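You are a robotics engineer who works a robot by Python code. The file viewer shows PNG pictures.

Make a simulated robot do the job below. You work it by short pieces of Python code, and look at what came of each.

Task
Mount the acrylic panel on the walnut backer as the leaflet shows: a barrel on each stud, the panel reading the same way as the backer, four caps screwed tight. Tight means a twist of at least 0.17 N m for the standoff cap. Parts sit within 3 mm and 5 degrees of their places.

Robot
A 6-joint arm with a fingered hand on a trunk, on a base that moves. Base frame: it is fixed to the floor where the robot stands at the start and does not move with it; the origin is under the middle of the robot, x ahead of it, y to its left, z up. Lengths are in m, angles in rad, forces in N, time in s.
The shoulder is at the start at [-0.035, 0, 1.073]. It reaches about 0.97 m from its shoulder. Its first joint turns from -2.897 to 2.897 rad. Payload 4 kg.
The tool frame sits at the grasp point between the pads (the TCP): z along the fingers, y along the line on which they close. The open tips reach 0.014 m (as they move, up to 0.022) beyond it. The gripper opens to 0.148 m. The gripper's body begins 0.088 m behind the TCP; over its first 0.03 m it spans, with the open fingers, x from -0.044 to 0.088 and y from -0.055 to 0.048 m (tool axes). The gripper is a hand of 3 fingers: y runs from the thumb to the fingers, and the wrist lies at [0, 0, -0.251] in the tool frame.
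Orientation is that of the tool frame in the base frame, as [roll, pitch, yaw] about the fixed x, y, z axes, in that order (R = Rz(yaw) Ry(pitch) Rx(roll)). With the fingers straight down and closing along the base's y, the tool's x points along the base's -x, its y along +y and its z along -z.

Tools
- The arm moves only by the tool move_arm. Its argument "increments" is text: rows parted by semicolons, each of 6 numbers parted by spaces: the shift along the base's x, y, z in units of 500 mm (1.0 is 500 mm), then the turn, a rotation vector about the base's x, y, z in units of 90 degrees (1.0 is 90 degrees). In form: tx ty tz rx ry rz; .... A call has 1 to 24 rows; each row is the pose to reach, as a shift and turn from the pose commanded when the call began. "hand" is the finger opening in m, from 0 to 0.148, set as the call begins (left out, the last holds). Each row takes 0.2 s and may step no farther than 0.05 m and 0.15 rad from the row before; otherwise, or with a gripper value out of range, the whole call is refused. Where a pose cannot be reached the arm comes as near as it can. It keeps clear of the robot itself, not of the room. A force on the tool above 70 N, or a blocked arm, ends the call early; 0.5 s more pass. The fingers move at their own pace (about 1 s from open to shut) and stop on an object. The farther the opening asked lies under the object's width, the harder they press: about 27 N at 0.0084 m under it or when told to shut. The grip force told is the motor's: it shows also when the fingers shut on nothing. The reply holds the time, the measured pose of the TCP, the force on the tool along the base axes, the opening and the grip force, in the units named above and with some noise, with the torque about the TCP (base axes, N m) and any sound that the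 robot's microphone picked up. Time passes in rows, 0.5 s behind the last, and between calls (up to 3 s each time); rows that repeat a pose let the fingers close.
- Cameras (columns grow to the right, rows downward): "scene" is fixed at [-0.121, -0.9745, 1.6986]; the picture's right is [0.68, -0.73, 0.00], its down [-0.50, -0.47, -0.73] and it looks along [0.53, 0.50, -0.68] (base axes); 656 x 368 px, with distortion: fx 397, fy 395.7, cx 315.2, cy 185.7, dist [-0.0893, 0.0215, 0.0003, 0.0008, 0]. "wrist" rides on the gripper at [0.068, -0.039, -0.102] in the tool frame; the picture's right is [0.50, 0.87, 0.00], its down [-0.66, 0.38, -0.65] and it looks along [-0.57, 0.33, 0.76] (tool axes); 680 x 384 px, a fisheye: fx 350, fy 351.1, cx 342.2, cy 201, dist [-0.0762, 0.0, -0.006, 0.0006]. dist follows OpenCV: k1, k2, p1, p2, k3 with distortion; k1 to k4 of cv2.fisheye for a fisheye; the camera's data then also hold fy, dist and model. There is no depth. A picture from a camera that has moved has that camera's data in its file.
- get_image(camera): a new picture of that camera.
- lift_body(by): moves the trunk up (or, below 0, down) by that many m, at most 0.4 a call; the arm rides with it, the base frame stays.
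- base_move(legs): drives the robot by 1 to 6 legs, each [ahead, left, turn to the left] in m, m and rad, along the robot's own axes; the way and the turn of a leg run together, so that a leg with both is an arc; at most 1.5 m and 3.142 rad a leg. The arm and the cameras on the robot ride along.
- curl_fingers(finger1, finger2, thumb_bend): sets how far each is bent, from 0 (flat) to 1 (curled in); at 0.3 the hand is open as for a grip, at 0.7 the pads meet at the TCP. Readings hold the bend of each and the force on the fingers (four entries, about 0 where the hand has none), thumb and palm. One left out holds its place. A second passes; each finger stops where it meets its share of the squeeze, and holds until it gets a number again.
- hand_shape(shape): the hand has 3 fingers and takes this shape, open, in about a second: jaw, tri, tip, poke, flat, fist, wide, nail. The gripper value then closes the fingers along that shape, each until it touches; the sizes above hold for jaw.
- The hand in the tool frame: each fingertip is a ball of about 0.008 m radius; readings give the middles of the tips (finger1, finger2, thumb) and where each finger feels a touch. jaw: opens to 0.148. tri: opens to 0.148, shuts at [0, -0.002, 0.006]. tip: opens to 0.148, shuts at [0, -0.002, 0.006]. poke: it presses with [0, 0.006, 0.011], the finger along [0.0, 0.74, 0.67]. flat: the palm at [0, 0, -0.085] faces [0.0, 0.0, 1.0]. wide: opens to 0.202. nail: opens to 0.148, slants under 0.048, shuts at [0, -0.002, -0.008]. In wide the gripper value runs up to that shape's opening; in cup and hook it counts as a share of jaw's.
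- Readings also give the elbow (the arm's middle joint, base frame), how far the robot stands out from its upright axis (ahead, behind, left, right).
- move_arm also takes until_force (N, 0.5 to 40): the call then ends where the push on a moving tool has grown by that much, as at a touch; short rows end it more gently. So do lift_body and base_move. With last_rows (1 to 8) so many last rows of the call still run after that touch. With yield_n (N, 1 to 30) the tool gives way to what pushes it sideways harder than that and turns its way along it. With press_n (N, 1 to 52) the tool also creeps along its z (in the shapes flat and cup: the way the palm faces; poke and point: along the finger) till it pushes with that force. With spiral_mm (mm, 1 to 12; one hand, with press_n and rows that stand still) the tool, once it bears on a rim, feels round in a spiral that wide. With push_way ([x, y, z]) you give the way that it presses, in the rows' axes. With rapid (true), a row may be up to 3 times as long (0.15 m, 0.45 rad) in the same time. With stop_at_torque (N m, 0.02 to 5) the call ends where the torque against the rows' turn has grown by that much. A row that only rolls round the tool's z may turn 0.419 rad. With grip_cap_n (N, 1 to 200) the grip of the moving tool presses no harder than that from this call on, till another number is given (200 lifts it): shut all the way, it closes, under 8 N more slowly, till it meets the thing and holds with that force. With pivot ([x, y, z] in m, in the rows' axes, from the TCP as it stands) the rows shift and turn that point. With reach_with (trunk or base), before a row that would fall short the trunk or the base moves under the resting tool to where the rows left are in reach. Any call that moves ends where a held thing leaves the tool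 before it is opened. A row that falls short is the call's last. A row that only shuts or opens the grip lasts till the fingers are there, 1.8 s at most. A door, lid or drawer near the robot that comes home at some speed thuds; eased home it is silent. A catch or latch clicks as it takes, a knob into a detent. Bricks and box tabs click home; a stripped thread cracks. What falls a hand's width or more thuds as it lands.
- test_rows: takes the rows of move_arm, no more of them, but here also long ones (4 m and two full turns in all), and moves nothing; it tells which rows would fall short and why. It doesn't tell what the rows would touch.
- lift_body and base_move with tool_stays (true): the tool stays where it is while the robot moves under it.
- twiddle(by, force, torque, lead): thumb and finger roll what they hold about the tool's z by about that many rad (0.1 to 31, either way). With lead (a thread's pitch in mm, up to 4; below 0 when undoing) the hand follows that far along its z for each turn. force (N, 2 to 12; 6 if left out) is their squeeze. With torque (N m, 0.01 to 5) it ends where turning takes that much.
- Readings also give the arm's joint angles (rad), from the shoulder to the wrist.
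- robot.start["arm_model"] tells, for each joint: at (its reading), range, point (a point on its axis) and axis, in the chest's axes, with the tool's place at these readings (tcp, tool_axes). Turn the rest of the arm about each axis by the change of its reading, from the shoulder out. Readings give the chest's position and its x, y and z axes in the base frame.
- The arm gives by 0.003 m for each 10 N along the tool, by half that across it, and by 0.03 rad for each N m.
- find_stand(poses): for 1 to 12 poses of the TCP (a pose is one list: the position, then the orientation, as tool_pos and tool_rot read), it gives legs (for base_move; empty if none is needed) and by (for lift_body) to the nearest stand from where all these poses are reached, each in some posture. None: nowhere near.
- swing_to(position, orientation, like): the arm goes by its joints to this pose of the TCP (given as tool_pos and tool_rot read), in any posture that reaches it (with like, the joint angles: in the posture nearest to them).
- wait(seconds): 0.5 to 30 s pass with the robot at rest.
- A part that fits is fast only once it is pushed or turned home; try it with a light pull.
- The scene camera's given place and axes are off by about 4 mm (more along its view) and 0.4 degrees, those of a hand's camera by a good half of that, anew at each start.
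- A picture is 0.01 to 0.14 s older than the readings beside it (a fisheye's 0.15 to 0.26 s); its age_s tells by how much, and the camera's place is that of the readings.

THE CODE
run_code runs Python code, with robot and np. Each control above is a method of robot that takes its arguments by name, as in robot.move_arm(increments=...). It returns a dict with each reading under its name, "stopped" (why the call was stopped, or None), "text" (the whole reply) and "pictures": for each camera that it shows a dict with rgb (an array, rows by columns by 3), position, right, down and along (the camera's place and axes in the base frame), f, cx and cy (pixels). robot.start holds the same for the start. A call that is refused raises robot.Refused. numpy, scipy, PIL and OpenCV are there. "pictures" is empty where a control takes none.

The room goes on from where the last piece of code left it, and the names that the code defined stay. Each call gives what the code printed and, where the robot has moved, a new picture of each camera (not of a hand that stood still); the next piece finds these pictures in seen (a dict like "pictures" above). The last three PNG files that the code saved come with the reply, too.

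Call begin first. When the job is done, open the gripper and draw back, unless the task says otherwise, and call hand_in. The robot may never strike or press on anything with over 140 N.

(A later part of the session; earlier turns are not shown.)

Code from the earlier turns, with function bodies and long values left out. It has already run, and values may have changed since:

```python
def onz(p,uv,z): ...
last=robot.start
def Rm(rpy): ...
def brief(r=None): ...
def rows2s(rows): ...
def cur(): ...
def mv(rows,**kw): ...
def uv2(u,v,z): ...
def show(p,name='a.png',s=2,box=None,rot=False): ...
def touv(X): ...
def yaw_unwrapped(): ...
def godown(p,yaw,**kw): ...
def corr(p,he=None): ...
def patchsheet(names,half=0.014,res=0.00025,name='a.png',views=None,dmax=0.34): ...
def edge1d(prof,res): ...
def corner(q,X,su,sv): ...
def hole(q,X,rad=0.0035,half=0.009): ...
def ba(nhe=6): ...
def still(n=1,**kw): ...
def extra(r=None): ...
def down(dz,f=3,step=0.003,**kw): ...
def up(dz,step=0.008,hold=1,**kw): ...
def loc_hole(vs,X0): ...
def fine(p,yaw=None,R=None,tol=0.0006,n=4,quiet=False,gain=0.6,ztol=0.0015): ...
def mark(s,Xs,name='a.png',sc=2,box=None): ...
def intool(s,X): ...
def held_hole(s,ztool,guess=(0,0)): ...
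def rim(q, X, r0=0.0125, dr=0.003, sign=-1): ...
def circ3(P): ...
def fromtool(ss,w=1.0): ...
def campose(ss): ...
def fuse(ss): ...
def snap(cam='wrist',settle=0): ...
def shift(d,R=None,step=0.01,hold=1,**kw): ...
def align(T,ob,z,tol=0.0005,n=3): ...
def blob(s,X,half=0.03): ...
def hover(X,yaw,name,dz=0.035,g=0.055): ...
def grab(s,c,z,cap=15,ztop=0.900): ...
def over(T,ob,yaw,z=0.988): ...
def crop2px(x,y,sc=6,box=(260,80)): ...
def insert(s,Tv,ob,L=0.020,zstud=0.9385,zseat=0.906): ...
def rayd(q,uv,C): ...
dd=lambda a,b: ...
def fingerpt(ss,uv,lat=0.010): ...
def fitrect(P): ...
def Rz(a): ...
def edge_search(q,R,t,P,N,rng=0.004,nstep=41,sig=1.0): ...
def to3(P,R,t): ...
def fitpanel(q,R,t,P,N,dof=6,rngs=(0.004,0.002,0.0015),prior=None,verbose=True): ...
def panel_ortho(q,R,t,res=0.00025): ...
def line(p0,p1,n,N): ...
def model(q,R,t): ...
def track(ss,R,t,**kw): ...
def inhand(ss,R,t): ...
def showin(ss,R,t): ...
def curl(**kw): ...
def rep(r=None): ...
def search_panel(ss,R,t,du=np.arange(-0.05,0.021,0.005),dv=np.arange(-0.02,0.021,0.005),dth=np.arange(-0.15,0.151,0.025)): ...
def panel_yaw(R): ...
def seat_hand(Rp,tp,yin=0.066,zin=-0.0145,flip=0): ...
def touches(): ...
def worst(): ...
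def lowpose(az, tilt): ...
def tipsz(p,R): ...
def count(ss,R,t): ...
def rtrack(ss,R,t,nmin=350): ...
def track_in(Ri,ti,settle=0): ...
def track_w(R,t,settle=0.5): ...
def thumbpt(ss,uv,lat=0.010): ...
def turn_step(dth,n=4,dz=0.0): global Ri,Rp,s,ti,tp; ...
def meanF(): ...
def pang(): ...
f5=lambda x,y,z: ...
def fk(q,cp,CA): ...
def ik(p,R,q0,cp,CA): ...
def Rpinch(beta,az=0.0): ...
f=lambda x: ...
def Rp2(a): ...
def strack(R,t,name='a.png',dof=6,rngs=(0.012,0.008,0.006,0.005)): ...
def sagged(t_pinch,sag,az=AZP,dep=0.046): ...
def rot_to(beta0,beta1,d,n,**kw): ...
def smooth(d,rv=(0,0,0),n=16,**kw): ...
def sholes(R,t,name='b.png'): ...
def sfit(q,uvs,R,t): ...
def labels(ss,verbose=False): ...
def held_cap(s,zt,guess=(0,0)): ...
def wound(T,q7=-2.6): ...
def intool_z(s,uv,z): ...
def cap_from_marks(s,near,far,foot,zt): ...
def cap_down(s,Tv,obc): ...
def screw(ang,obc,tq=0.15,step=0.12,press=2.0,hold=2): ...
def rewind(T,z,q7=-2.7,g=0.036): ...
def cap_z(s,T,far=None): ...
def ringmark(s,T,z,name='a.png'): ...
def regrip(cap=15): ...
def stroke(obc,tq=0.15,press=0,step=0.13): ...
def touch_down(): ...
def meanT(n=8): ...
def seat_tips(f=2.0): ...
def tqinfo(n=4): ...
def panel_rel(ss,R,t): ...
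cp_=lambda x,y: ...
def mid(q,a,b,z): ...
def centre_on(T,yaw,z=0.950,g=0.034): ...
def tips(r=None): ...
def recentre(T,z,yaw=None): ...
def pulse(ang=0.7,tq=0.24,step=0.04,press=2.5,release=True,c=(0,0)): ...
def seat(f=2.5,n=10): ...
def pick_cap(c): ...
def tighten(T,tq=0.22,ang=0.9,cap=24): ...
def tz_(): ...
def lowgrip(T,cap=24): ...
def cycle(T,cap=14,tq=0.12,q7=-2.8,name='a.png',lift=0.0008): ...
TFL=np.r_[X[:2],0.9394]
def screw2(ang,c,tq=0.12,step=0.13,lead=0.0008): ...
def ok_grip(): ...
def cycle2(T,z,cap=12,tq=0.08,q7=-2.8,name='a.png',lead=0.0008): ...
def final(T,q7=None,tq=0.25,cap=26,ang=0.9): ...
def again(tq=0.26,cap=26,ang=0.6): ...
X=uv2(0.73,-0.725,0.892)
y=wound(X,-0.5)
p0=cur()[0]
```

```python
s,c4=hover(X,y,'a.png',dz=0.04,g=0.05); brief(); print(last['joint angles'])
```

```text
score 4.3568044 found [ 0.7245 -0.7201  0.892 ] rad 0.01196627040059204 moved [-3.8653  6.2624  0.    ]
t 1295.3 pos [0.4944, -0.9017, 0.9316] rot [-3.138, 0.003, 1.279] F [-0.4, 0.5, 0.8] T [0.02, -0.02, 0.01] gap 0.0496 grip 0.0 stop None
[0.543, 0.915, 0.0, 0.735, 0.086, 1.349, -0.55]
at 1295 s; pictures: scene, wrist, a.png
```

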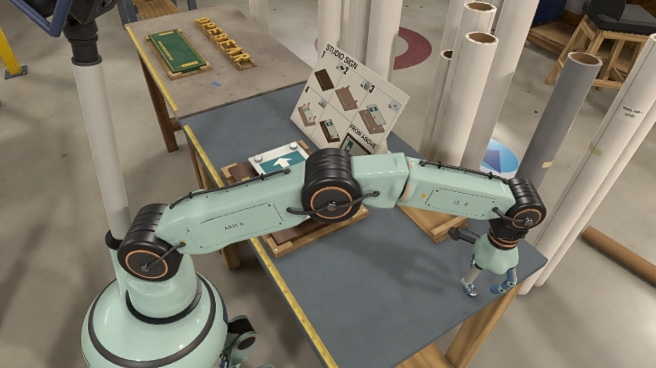

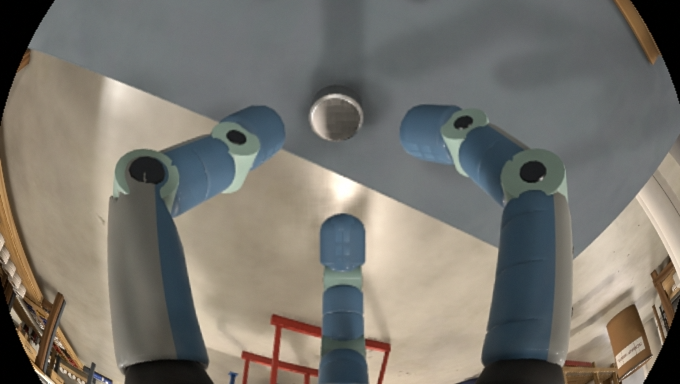

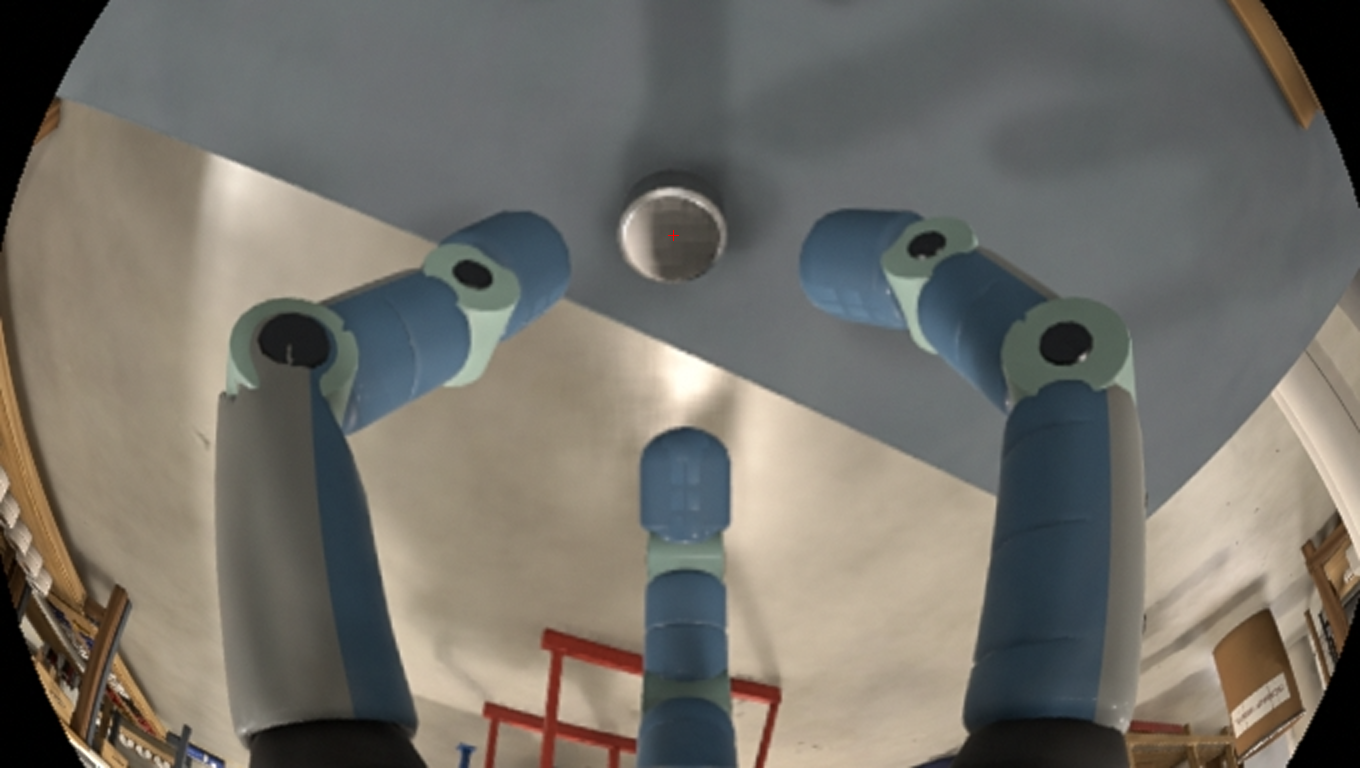

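```python
print(touv(onz(corr(s),np.array([672.5/2-.25,237/2-.25]),0.892)),touv(c4))
recentre(c4,0.922); s=snap(settle=0.6); B,sc=blob(s,c4); c4b,rad,e=rim(corr(s),B); print(touv(c4b),rad,sc); mark(s,[c4b],'b.png',sc=6,box=(260,80,430,240))
if np.linalg.norm(c4b-c4)<0.002:
    s,zt=pick_cap((c4+c4b)/2)
```

```text
[ 0.7247 -0.7205  0.892 ] [ 0.7245 -0.7201  0.892 ]
[ 0.7254 -0.7204  0.892 ] 0.012268856000608315 3.4859934
[  0.0544   0.628  -16.854 ]
[ 0.1757 -0.5934 -9.1179]
seat 0.8961 [ 0.75 -0.7   3.97] [[0.0237, 0.0131, 0.0145], [-0.0246, 0.0126, 0.0151], [-0.0012, -0.0307, 0.0149]]
t 1306.9 z 0.8932 Tz 0.04 F [ 0.14 -0.24  0.37] ff [10.2, 11.0, 0.0] g 15.1 an [ 28. 153. -89.] r [16.7 17.8 17.7] z [3.3 3.3 4.1] q7 -0.56 
[[0.0097, 0.0057, 0.003], [-0.0109, 0.0065, 0.003], [-0.0004, -0.0131, 0.005]]
zt 0.0006312557938689123 cap in tool [-0.018  -0.3787  0.6313]
t 1310.3 z 0.9804 Tz -0.01 F [-0.5 -0.4  0.4] ff [10.4, 11.8, 0.0] g 15.1 an [ 32. 150. -92.] r [17.8 18.8 17.2] z [2.2 2.7 4. ] q7 -0.553
at 1311 s; pictures: scene, wrist, b.png, a.png
```

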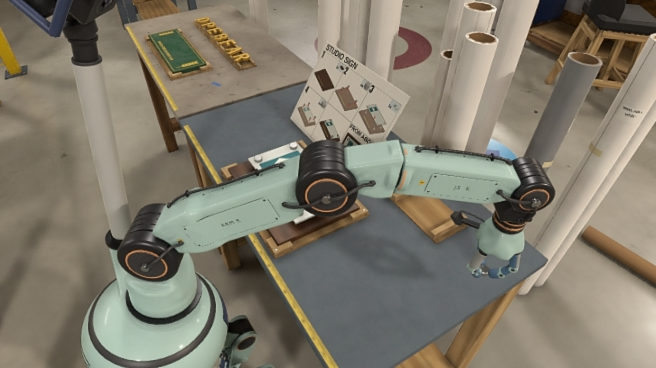

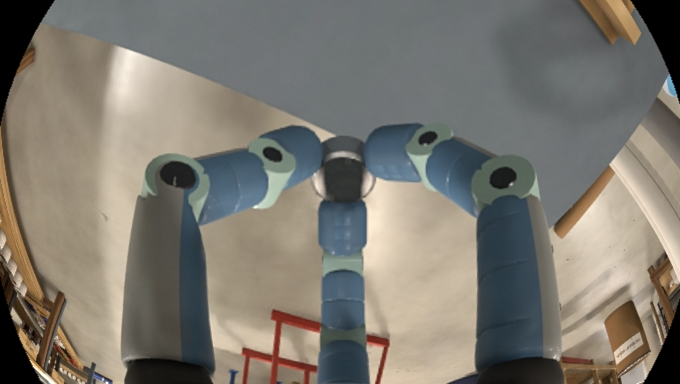

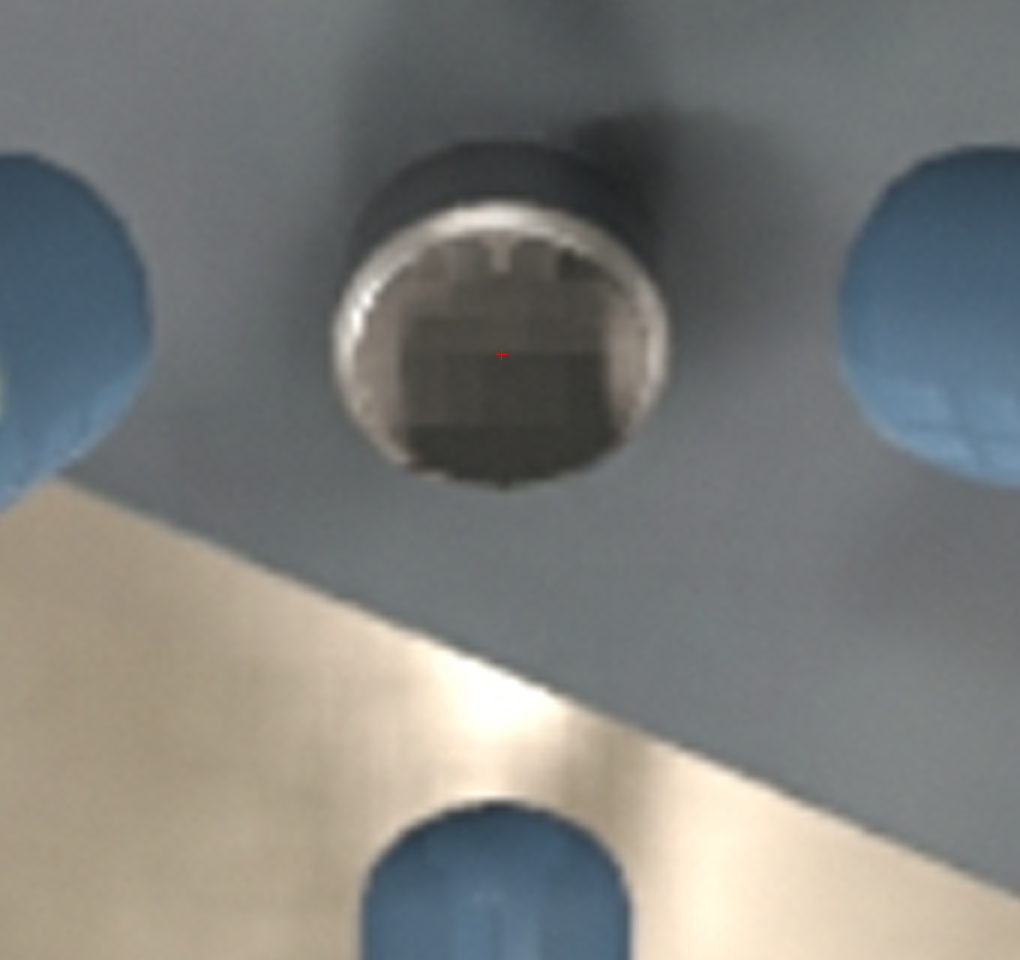

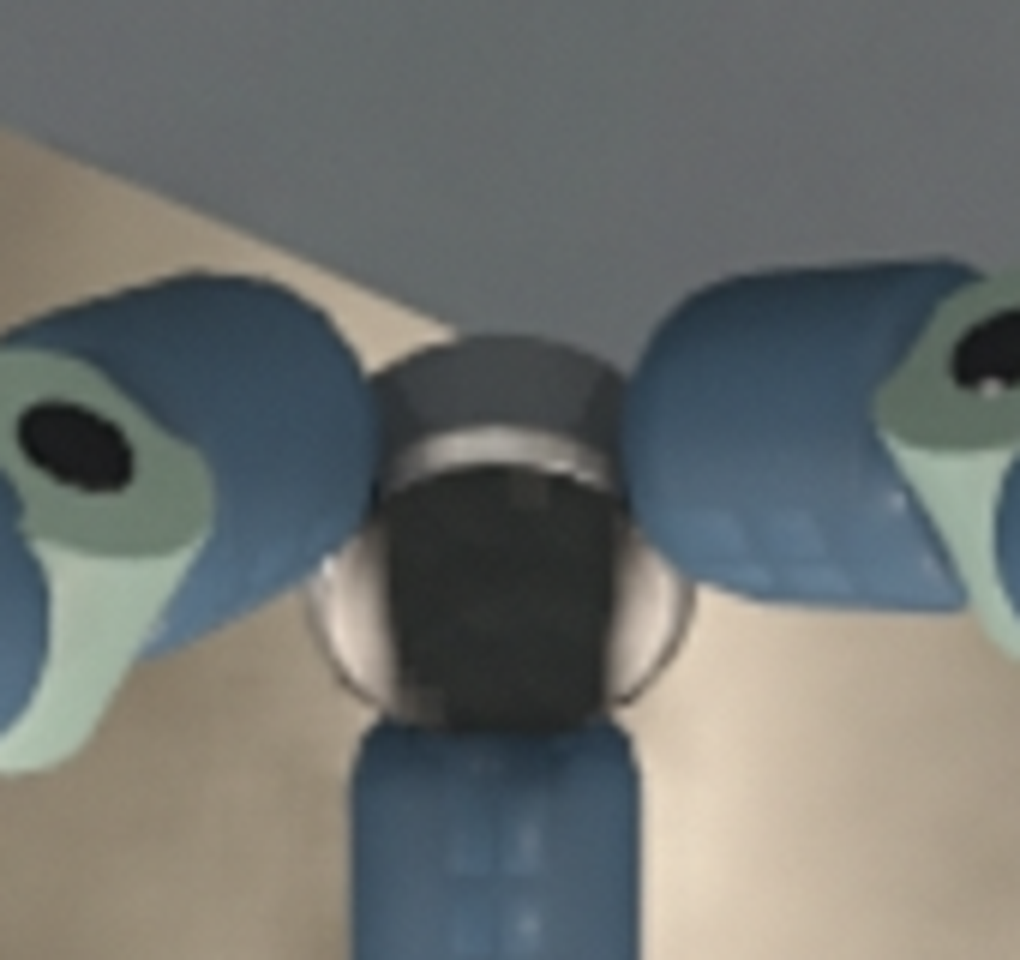

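```python
TBR=uv2(0.5950,-0.3350,0.9388)
godown(uv2(0.62,-0.58,1.0),yaw_unwrapped()+0.6,quiet=True,hold=0)
godown(np.r_[TBR[:2],1.0],wound(TBR,-2.65),quiet=True); brief(); print(last['joint angles'])
s=over(TBR,np.array([0.0,0.0,0.001]),wound(TBR,-2.65),z=0.987); tips()
```

```text
t 1316.5 pos [0.4744, -0.4902, 1.0011] rot [3.136, -0.005, -2.256] F [0.1, 0.3, -0.3] T [0.0, 0.0, 0.0] gap 0.0278 grip 15.3 stop None
[-0.101, 0.161, 0.0, 1.833, -0.024, 0.986, -2.628]
t 1317.8 z 0.9882 Tz -0.03 F [ 0.04 -0.32 -0.16] ff [10.5, 11.2, 0.0] g 15.1 an [ 32. 148. -92.] r [17.8 18.2 17.2] z [2.2 2.4 4. ] q7 -2.613
at 1318 s; pictures: scene, wrist, a.png
```

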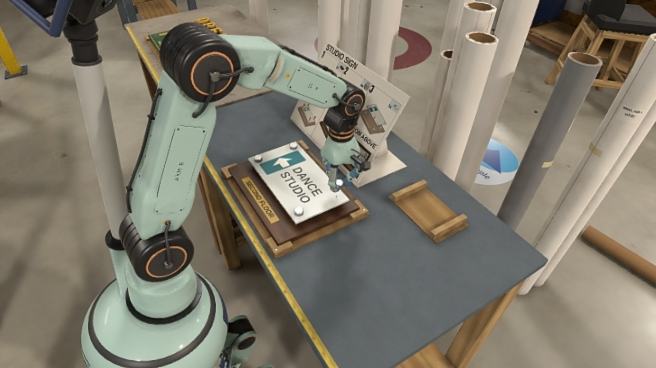

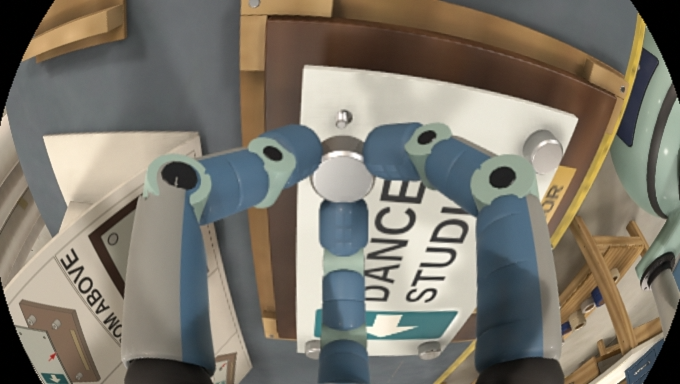

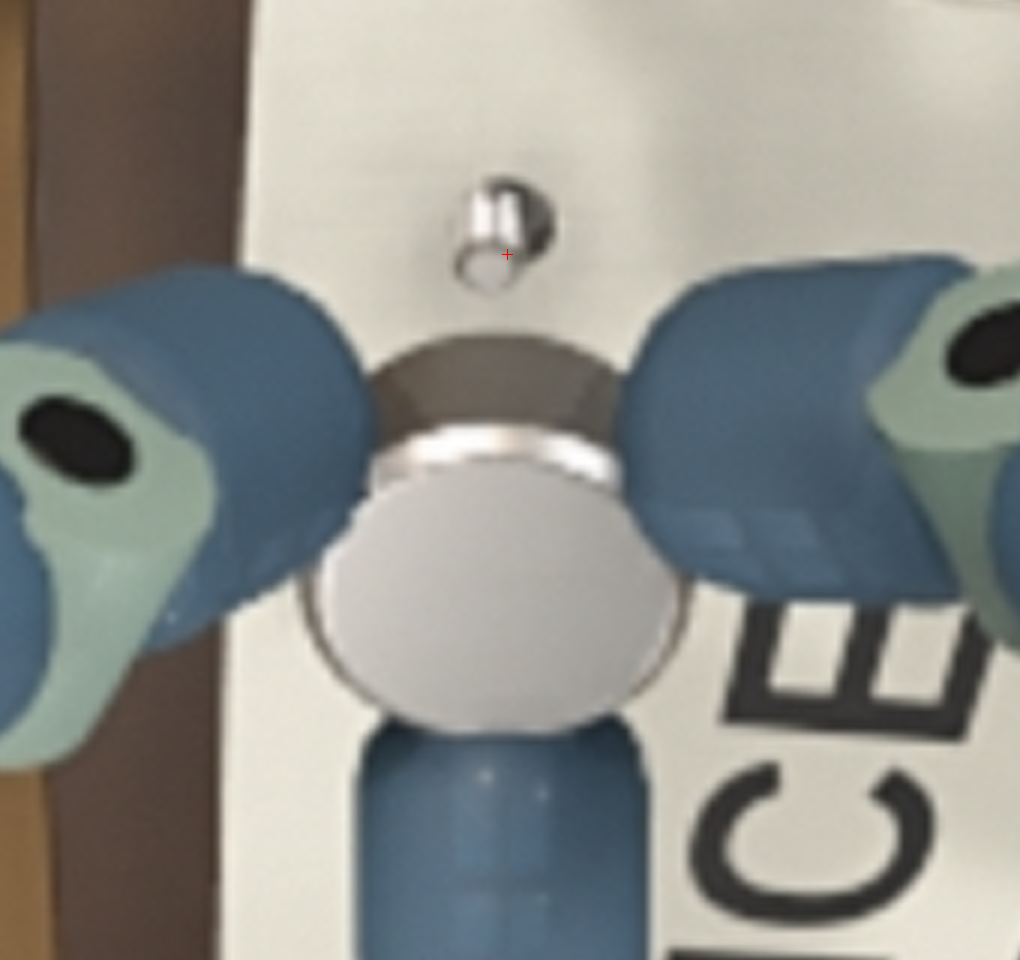

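```python
obc=cap_from_marks(s,(497,458),(497,735),(497,331),0.0003)
Tv=onz(corr(s),crop2px(489,267),0.9390); print(touv(Tv))
s=cap_down(s,Tv,obc); tips()
for i in range(7):
    if meanF()[2]>2: break
    shift([0,0,-0.0007],hold=3); print(last['tool_pos'],meanF(),last['wrist_torque'],tz_())
s=snap(settle=0.5); print('cap bottom',touv(s['tool_pos']+Rm(s['tool_rot'])@(obc+np.array([0,0,0.012])))); show(s,'a.png',6,(260,80,430,240))
```

```text
top centre [0.2723 0.1883 0.3   ] dia 21.380196035974954 foot centre [ 0.1086  0.3138 12.3   ]
[ 0.5963 -0.3338  0.939 ]
shift [  1.0328   2.4333 -32.904 ]
tip gap 0.0277 r [0.0176 0.0182 0.018 ] z [0.0036 0.0025 0.0041] ff [10.7, 10.1, 0.1, 0.1, 10.3, 0.1] grip 15.3 ['mean force: [-0.55, -2.98, -2.15]', 'touch: [[0.009, 0.0066, 0.0046], [-0.0113, 0.0056, 0.0031], [-0.0005, -0.0126, 0.0045]]']
cap bottom [ 0.5954 -0.3351  0.9382] [-0.03, 0.01, -0.04]
t 1321.3 z 0.9507 Tz -0.04 F [-0.55 -2.98 -2.15] ff [10.7, 10.1, 0.1] g 15.3 an [ 33. 150. -90.] r [17.6 18.2 18. ] z [3.6 2.5 4.1] q7 -2.602 
[0.4764, -0.4898, 0.9506] [-0.82 -3.5  -2.8 ] [0.01, -0.01, -0.01] [0.0041, 0.0024, 0.0037]
[0.4764, -0.4896, 0.9503] [-0.12 -4.   -0.99] [-0.04, -0.01, -0.03] [0.0042, 0.0037, 0.0039]
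[0.4762, -0.4885, 0.9492] [-0.71 -4.18  1.29] [-0.02, -0.01, -0.02] [0.0043, 0.0022, 0.0049]
[0.4762, -0.4885, 0.9492] [-0.57 -3.9   0.77] [-0.02, 0.02, 0.0] [0.0029, 0.0026, 0.0035]
[0.4762, -0.4884, 0.9491] [-0.18 -3.95  1.97] [-0.01, 0.04, -0.02] [0.0032, 0.0033, 0.004]
[0.4762, -0.4884, 0.9487] [-0.57 -4.25  3.34] [-0.04, 0.03, -0.03] [0.0038, 0.0032, 0.0042]
cap bottom [ 0.5954 -0.3337  0.936 ]
at 1327 s; pictures: scene, wrist, a.png
```

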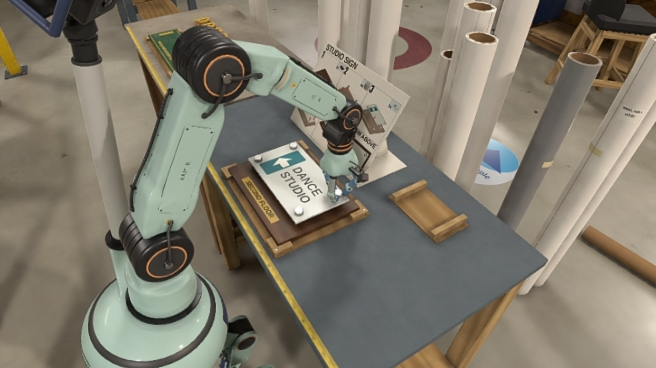

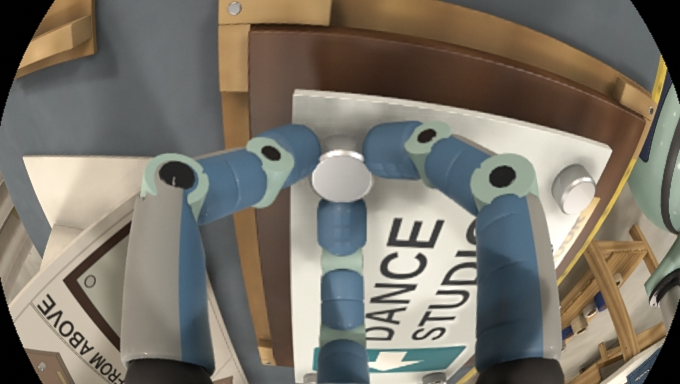

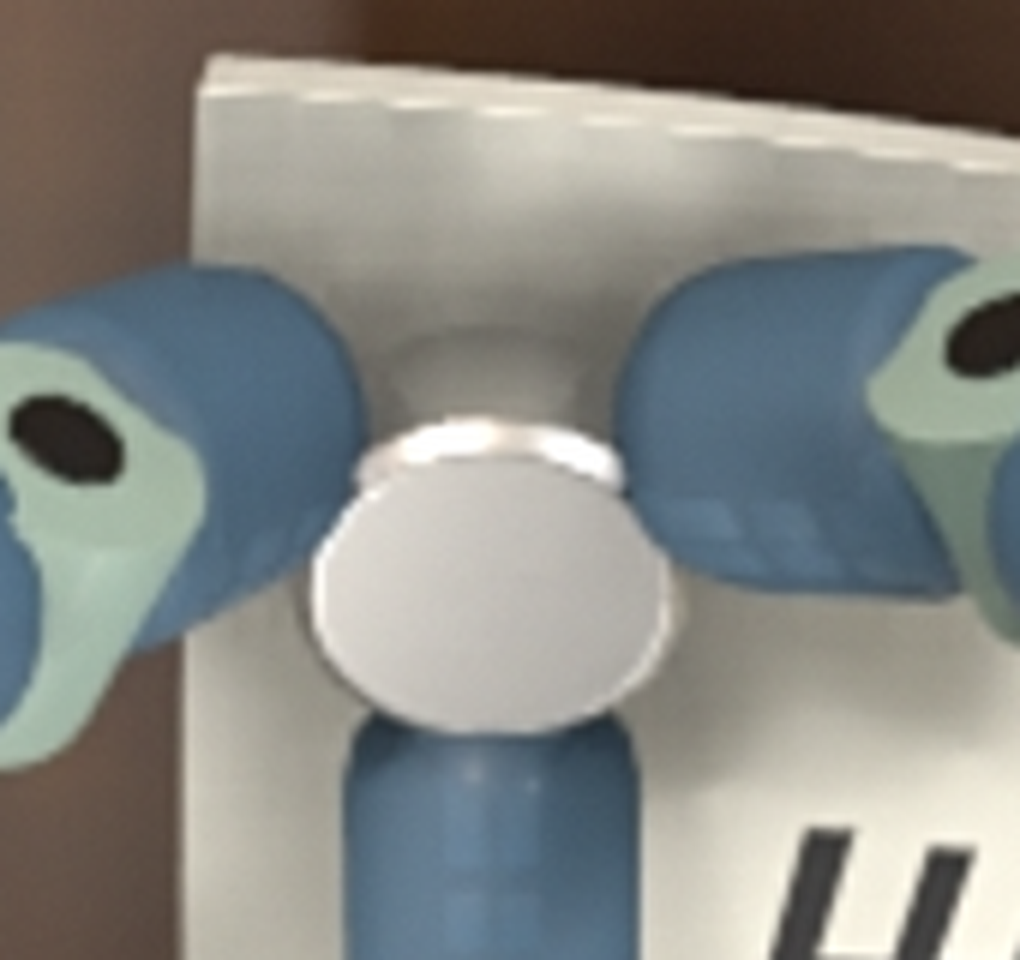

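```python
shift([-0.0001,-0.0013,0.0002],hold=3); tips()
st=stroke(np.r_[0.0001,0.0002,0.002],tq=0.15,press=1.5); tips(); print(st,touches())
s=snap(settle=0.5); print(touv(s['tool_pos'])); ringmark(s,Tv,0.948,'c.png')
TBR=uv2(0.5953,-0.3350,0.9390)
if not st:
  for k in range(2):
    st=cycle2(TBR,0.9505,cap=12,tq=0.08,q7=-2.7,name='ab'[k]+'.png',lead=0.0007); print(st)
    if st: break
```

```text
t 1328.2 z 0.9489 Tz 0.0 F [-0.46 -2.17  2.77] ff [10.6, 11.3, 0.0] g 14.9 an [ 32. 149. -90.] r [17.7 17.2 18. ] z [3.8 3.5 4.1] q7 -2.604 
turned 2.60 z 0.9489 q7 -0.017 F [ 0.73 -0.02  1.16] T [0.01, -0.01, -0.01] ff [11.2, 11.3, 0.0, 0.0, 9.1, 0.1] None []
turned 2.60 z 0.9491 q7 2.587 F [ 0.49 -3.03  1.17] T [0.04, 0.05, -0.01] ff [11.1, 11.1, 0.0, 0.0, 11.1, 0.1] None []
t 1337.6 z 0.9491 Tz -0.01 F [ 0.49 -3.03  1.17] ff [11.1, 11.1, 0.0] g 14.9 an [ 34. 150. -91.] r [18.4 17.6 18.1] z [4.4 4.8 5.9] q7 2.587 
False [[0.0108, 0.0061, 0.004], [-0.0094, 0.0059, 0.0039], [0.0006, -0.0125, 0.0035]]
[ 0.5955 -0.334   0.9488]
cap_z 0.9511999999999988 tool [-0.      0.0011  0.0118]
t 1347.9 z 0.9486 Tz 0.04 F [0.48 0.72 0.08] ff [8.0, 9.2, 0.1] g 11.2 an [ 33. 148. -89.] r [17.9 18.9 17.8] z [4.6 4.8 6.1] q7 -2.669 
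    touch z [0.0049, 0.0049, 0.0044]
turned 1.35 t 1350.8 z 0.9481 Tz 0.02 F [ 0.8  0.7 -0.1] ff [10.9, 10.5, 0.1] g 11.9 an [ 33. 148. -92.] r [17.9 18.9 17.9] z [4.6 4.8 4.2] q7 -1.323 
    touch z [0.0056, 0.005, 0.0055]
turned 1.35 t 1353.7 z 0.9492 Tz -0.01 F [0.3 1.1 0. ] ff [7.9, 7.6, 0.1] g 8.6 an [ 33. 148. -92.] r [17.9 18.9 17.9] z [4.6 4.8 4.2] q7 0.026 
    touch z [0.0033, 0.0055, 0.0044]
turned 1.34 t 1356.3 z 0.9492 Tz 0.03 F [ 2.   1.2 -0.7] ff [7.6, 6.3, 0.1] g 9.2 an [ 27. 151. -93.] r [18.8 17.4 17.8] z [4.6 4.8 6. ] q7 1.361 
    touch z [0.0045, 0.0046, 0.0048]
turned 1.36 t 1358.9 z 0.9491 Tz 0.03 F [ 1.6  0.8 -0.2] ff [8.9, 9.3, 0.0] g 12.4 an [ 28. 151. -93.] r [16.6 17.4 17.8] z [4.5 4.8 6. ] q7 2.731 
    touch z [0.0049, 0.0048, 0.0049]
None
cap_z 0.9484999999999991 tool [ 0.0004 -0.0001  0.0106]
t 1368.9 z 0.9498 Tz 0.02 F [0.33 0.29 0.3 ] ff [7.1, 7.8, 0.0] g 8.1 an [ 32. 148. -90.] r [17.9 18.5 17.5] z [5.1 6.  6.9] q7 -2.672 
    touch z [0.0052, 0.0055, 0.0063]
turned 1.35 t 1371.5 z 0.9496 Tz 0.05 F [-0.7  0.8 -1. ] ff [7.2, 7.7, 0.0] g 8.3 an [ 32. 153. -90.] r [17.9 18.2 17.5] z [5.1 6.1 6.9] q7 -1.314 
    touch z [0.0052, 0.0059, 0.0062]
turned 1.35 t 1374.2 z 0.9493 Tz 0.01 F [-0.3  0.7  0.1] ff [7.2, 8.1, 0.0] g 8.4 an [ 32. 153. -90.] r [17.9 18.2 17.5] z [5.1 6.1 6.9] q7 0.024 
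    touch z [0.005, 0.0059, 0.0059]
turned 1.34 t 1376.7 z 0.9484 Tz 0.0 F [-0.6  0.8 -0.3] ff [8.0, 7.9, 0.1] g 8.3 an [ 32. 153. -90.] r [17.9 18.2 17.5] z [5.1 6.1 6.9] q7 1.361 
    touch z [0.0051, 0.0063, 0.0062]
turned 1.36 t 1379.2 z 0.9481 Tz 0.01 F [0.2 0.6 0.6] ff [7.6, 7.5, 0.0] g 8.4 an [ 32. 153. -90.] r [17.9 18.2 17.5] z [5.1 6.1 6.9] q7 2.726 
    touch z [0.006, 0.0058, 0.006]
None
at 1379 s; pictures: scene, wrist, c.png, a.png, b.png
```

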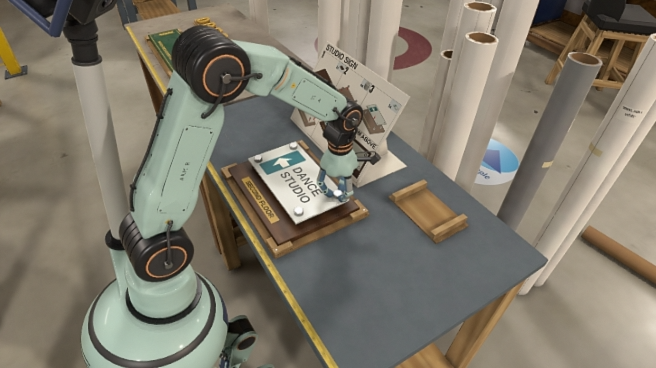

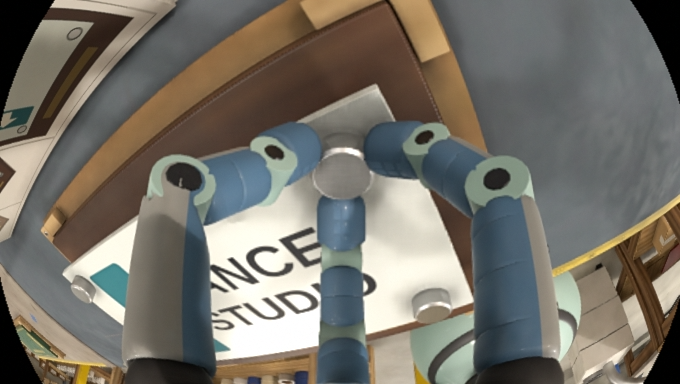

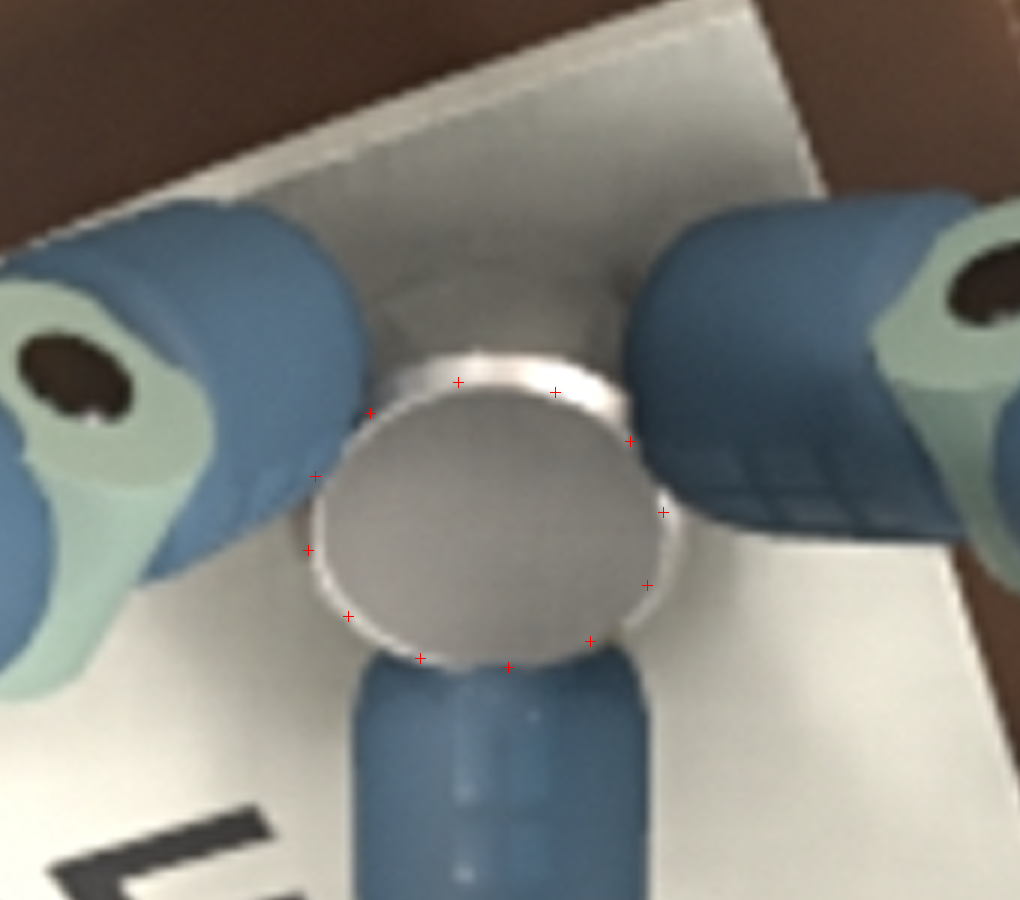

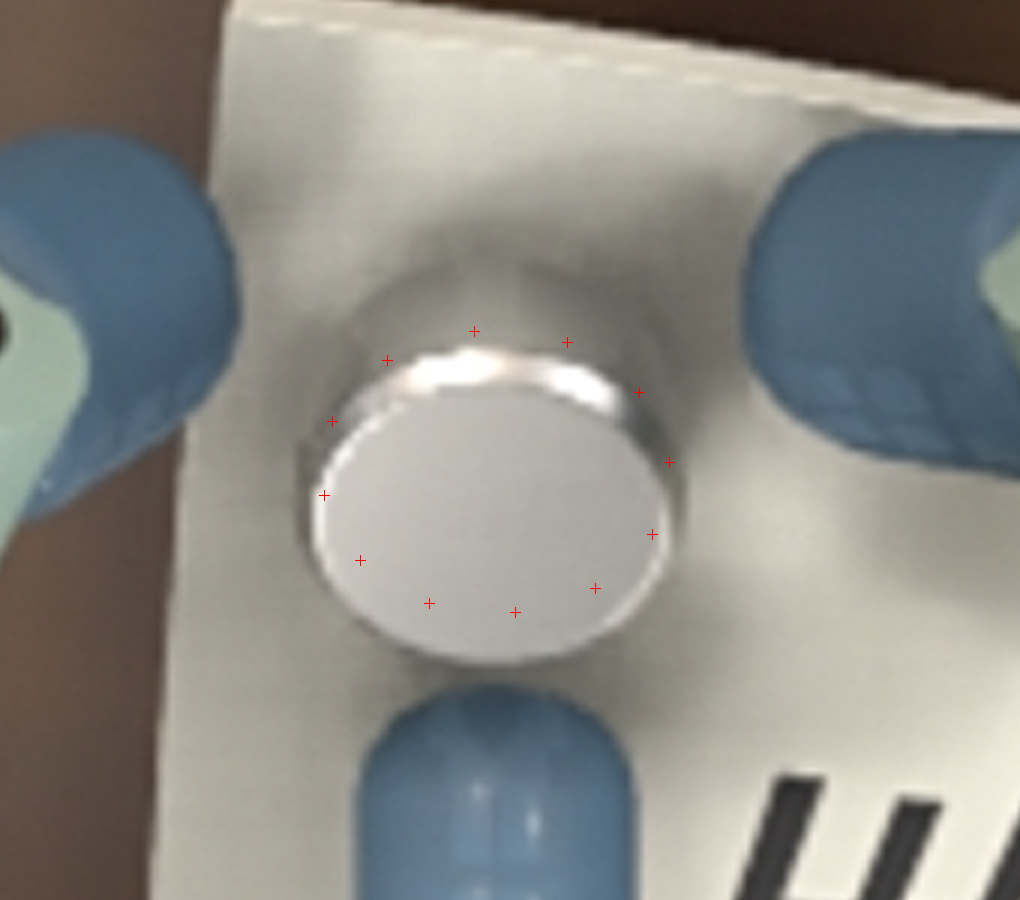

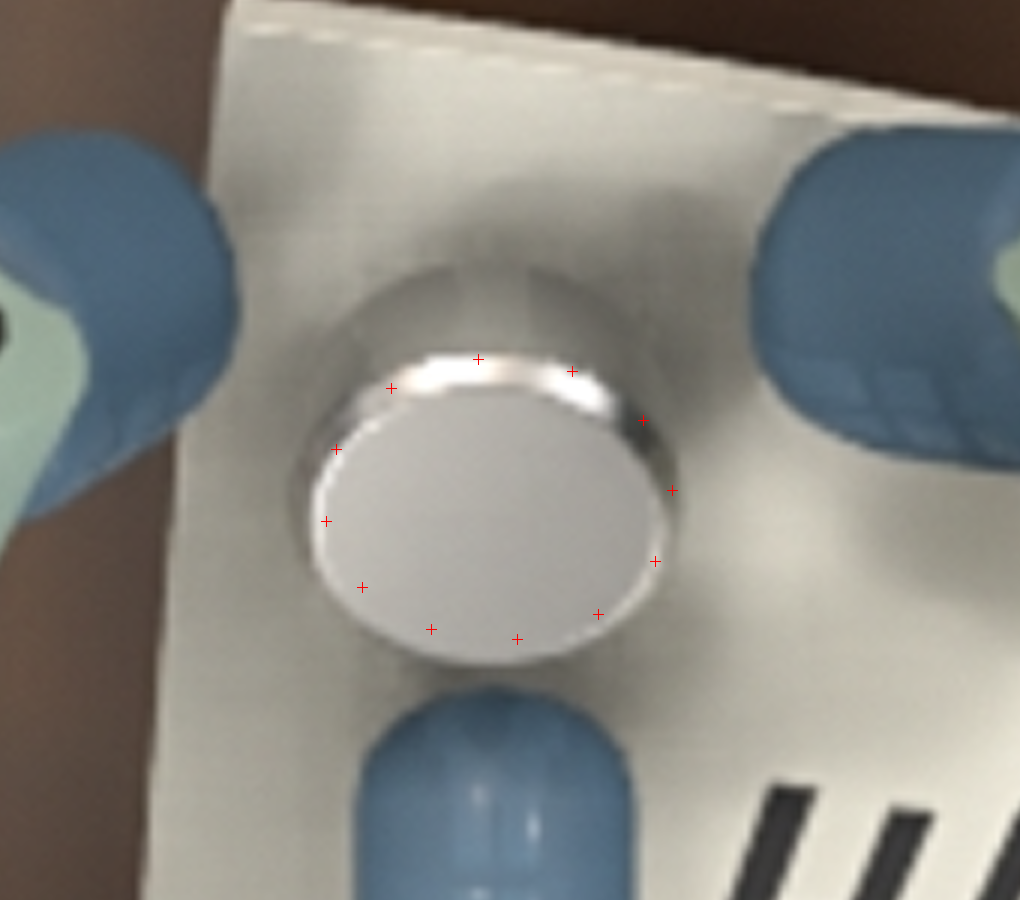

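```python
for k in range(3):
    st=cycle2(TBR,0.9497,cap=12,tq=0.08,q7=-2.7,name='abc'[k]+'.png',lead=0.0005); print(st)
    if st: break
```

```text
cap_z 0.949199999999999 tool [-0.0005  0.0007  0.0105]
t 1389.8 z 0.9501 Tz -0.01 F [0.12 1.23 0.1 ] ff [4.4, 5.3, 0.0] g 7.9 an [ 29. 151. -88.] r [17.6 18.8 18.7] z [4.3 4.5 5.9] q7 -2.67 
    touch z [0.0044, 0.0052, 0.0046]
turned 1.35 t 1392.5 z 0.9504 Tz 0.02 F [0.6 4.3 0.2] ff [8.8, 8.5, 0.0] g 12.1 an [ 29. 147. -89.] r [17.6 18.3 18. ] z [4.3 3.6 4. ] q7 -1.323 
    touch z [0.0039, 0.005, 0.0037]
turned 1.35 t 1395.1 z 0.9496 Tz 0.03 F [1.9 2.8 0.6] ff [7.6, 8.0, 0.0] g 11.7 an [ 31. 153. -89.] r [17.5 16.8 18.5] z [2.6 4.2 4.1] q7 0.019 
    touch z [0.0048, 0.0053, 0.0054]
turned 1.35 t 1397.8 z 0.9499 Tz 0.03 F [ 3.  -1.3  3.1] ff [8.5, 7.6, 0.0] g 11.7 an [ 31. 153. -89.] r [16.2 16.8 18.5] z [3.  4.2 4.1] q7 1.37 
    touch z [0.005, 0.0048, 0.0051]
turned 1.34 t 1400.4 z 0.95 Tz 0.02 F [0.1 0.6 4.9] ff [6.3, 6.2, 0.0] g 11.4 an [ 26. 153. -92.] r [15.7 16.8 20.1] z [3.3 4.2 4.6] q7 2.714 
    touch z [0.006, 0.0064, 0.0056]
None
cap_z 0.9476999999999992 tool [-0.0001 -0.0003  0.0103]
t 1410.8 z 0.9494 Tz 0.01 F [ 0.27  0.38 -0.09] ff [7.0, 9.0, 0.0] g 10.1 an [ 29. 148. -89.] r [17.  18.4 17.7] z [4.4 6.  5.9] q7 -2.67 
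    touch z [0.0051, 0.0057, 0.0075]
turned 1.35 t 1413.4 z 0.9502 Tz 0.05 F [-0.2  1.5 -0.4] ff [10.7, 12.1, 0.0] g 12.3 an [ 32. 148. -90.] r [17.5 18.4 15.9] z [5.2 6.  5. ] q7 -1.312 
    touch z [0.0052, 0.0059, 0.0061]
turned 1.35 t 1416.0 z 0.9497 Tz 0.04 F [ 0.6  3.7 -1.1] ff [11.4, 10.5, 0.0] g 12.1 an [ 32. 145. -90.] r [17.5 17.7 17.8] z [5.2 5.7 4.6] q7 0.026 
    touch z [0.0057, 0.0063, 0.0063]
turned 1.35 t 1418.7 z 0.9498 Tz 0.02 F [1.7 2.1 0. ] ff [9.4, 10.7, 0.0] g 11.5 an [ 28. 149. -89.] r [16.7 17.9 18.1] z [4.6 5.6 5.4] q7 1.368 
    touch z [0.0052, 0.0058, 0.0071]
turned 1.19 t 1421.6 z 0.9484 Tz 0.11 F [ 1.3  0.7 -0.7] ff [10.0, 12.1, 0.0] g 11.6 an [ 20. 152. -89.] r [16.  18.7 18.1] z [5.1 6.4 5.4] q7 2.562 stopped in row 11: the torque grew by the amount asked; the 
    touch z [0.0053, 0.0066, 0.0062]
stop
at 1423 s; pictures: scene, wrist, a.png, b.png
```

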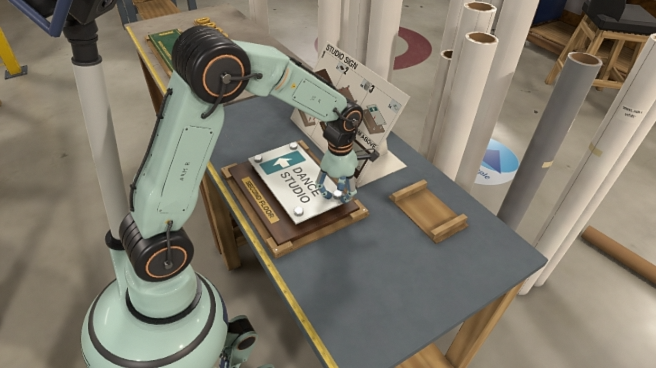

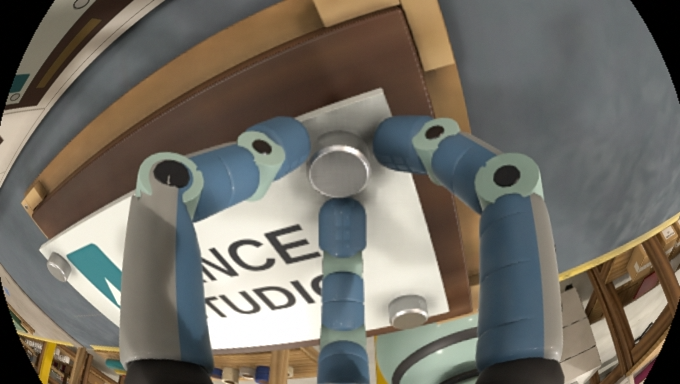

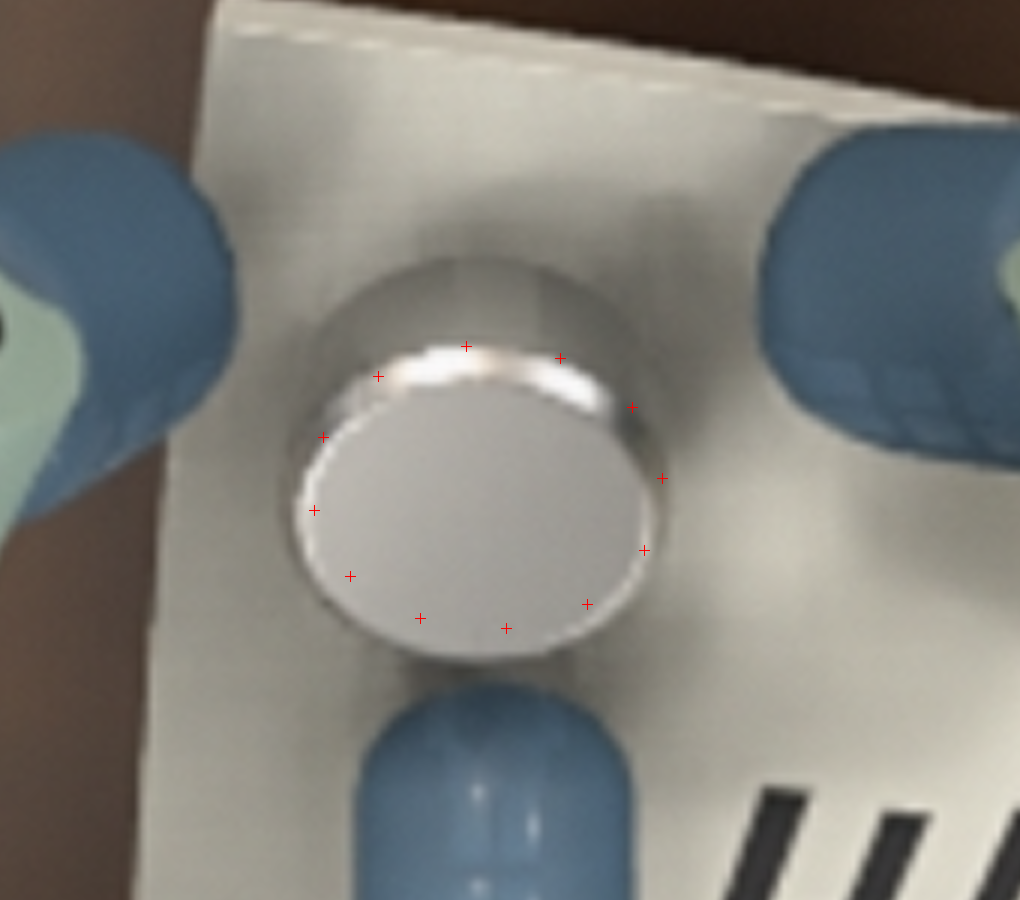

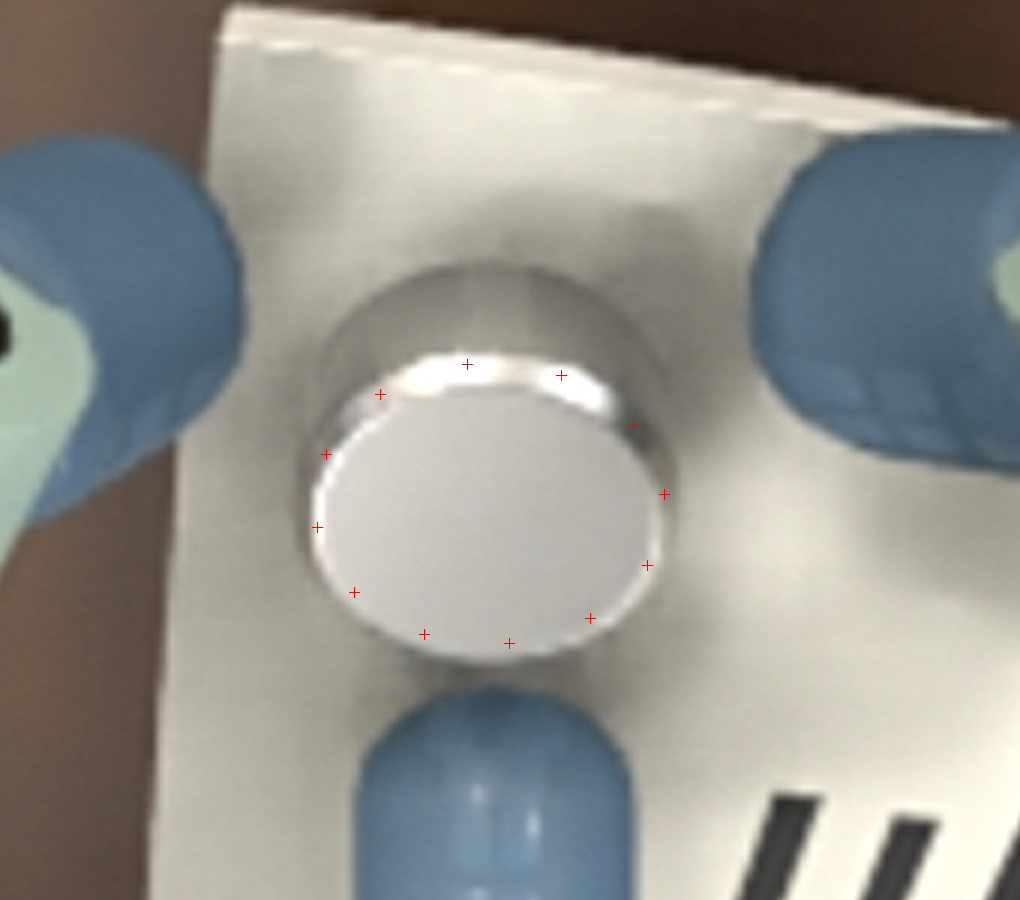

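```python
final(TBR,q7=-0.5,tq=0.25)
```

```text
touch 0.9479 [ 0.12 -0.36  1.83] [None, None, None]
t 1435.9 z 0.9488 Tz -0.03 F [-0.31 -0.66 -0.27] ff [16.5, 15.0, 0.1] g 18.0 an [ 31. 153. -92.] r [18.4 17.3 15.7] z [5.1 5.  5. ] q7 -0.475 
[[0.012, 0.0075, 0.0048], [-0.0107, 0.0056, 0.0052], [-0.0002, -0.0111, 0.0035]]
turned 0.74 stopped in row 20: the torque grew by the amount asked; the commanded pose is now the measured one
t 1443.0 z 0.9502 Tz 0.22 F [-0.3  0.6  4.3] ff [25.1, 21.6, 0.1] g 26.5 an [ 27. 147. -92.] r [18.9 15.1 14.2] z [5.  3.8 4.5] q7 0.26 stopped in row 20: the torque grew by the amount asked; the 
   [[0.0131, 0.0071, 0.0062], [-0.0097, 0.006, 0.0062], [0.0013, -0.0111, 0.0059]] ['stopped in row 20: the torque grew by the amount asked; the commanded pose is now the measured one']
t 1443.7 z 0.9529 Tz 0.06 F [ 0.97  2.08 10.47] ff [20.0, 18.2, 0.0] g 26.0 an [ 31. 157. -86.] r [15.  14.6 10.3] z [3.5 4.5 1.3] q7 0.264 
t 1444.0 z 0.9529 Tz 0.04 F [ 1.95  1.82 10.4 ] ff [20.4, 18.9, 0.1] g 26.2 an [ 30. 157. -92.] r [16.2 14.6  9.1] z [4.3 4.5 2.5] q7 0.265 
[[0.011, 0.0071, 0.0087], [-0.0095, 0.0061, 0.0104], [0.0007, -0.0107, 0.0092]]
t 1445.8 z 0.9529 Tz 0.0 F [ 1.02 -0.32  0.5 ] ff [0.1, 0.1, 0.0] g 0.2 an [ 29. 149. -89.] r [24.6 24.1 25.1] z [5.8 5.9 5.7] q7 0.267
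at 1446 s; pictures: scene, wrist
```

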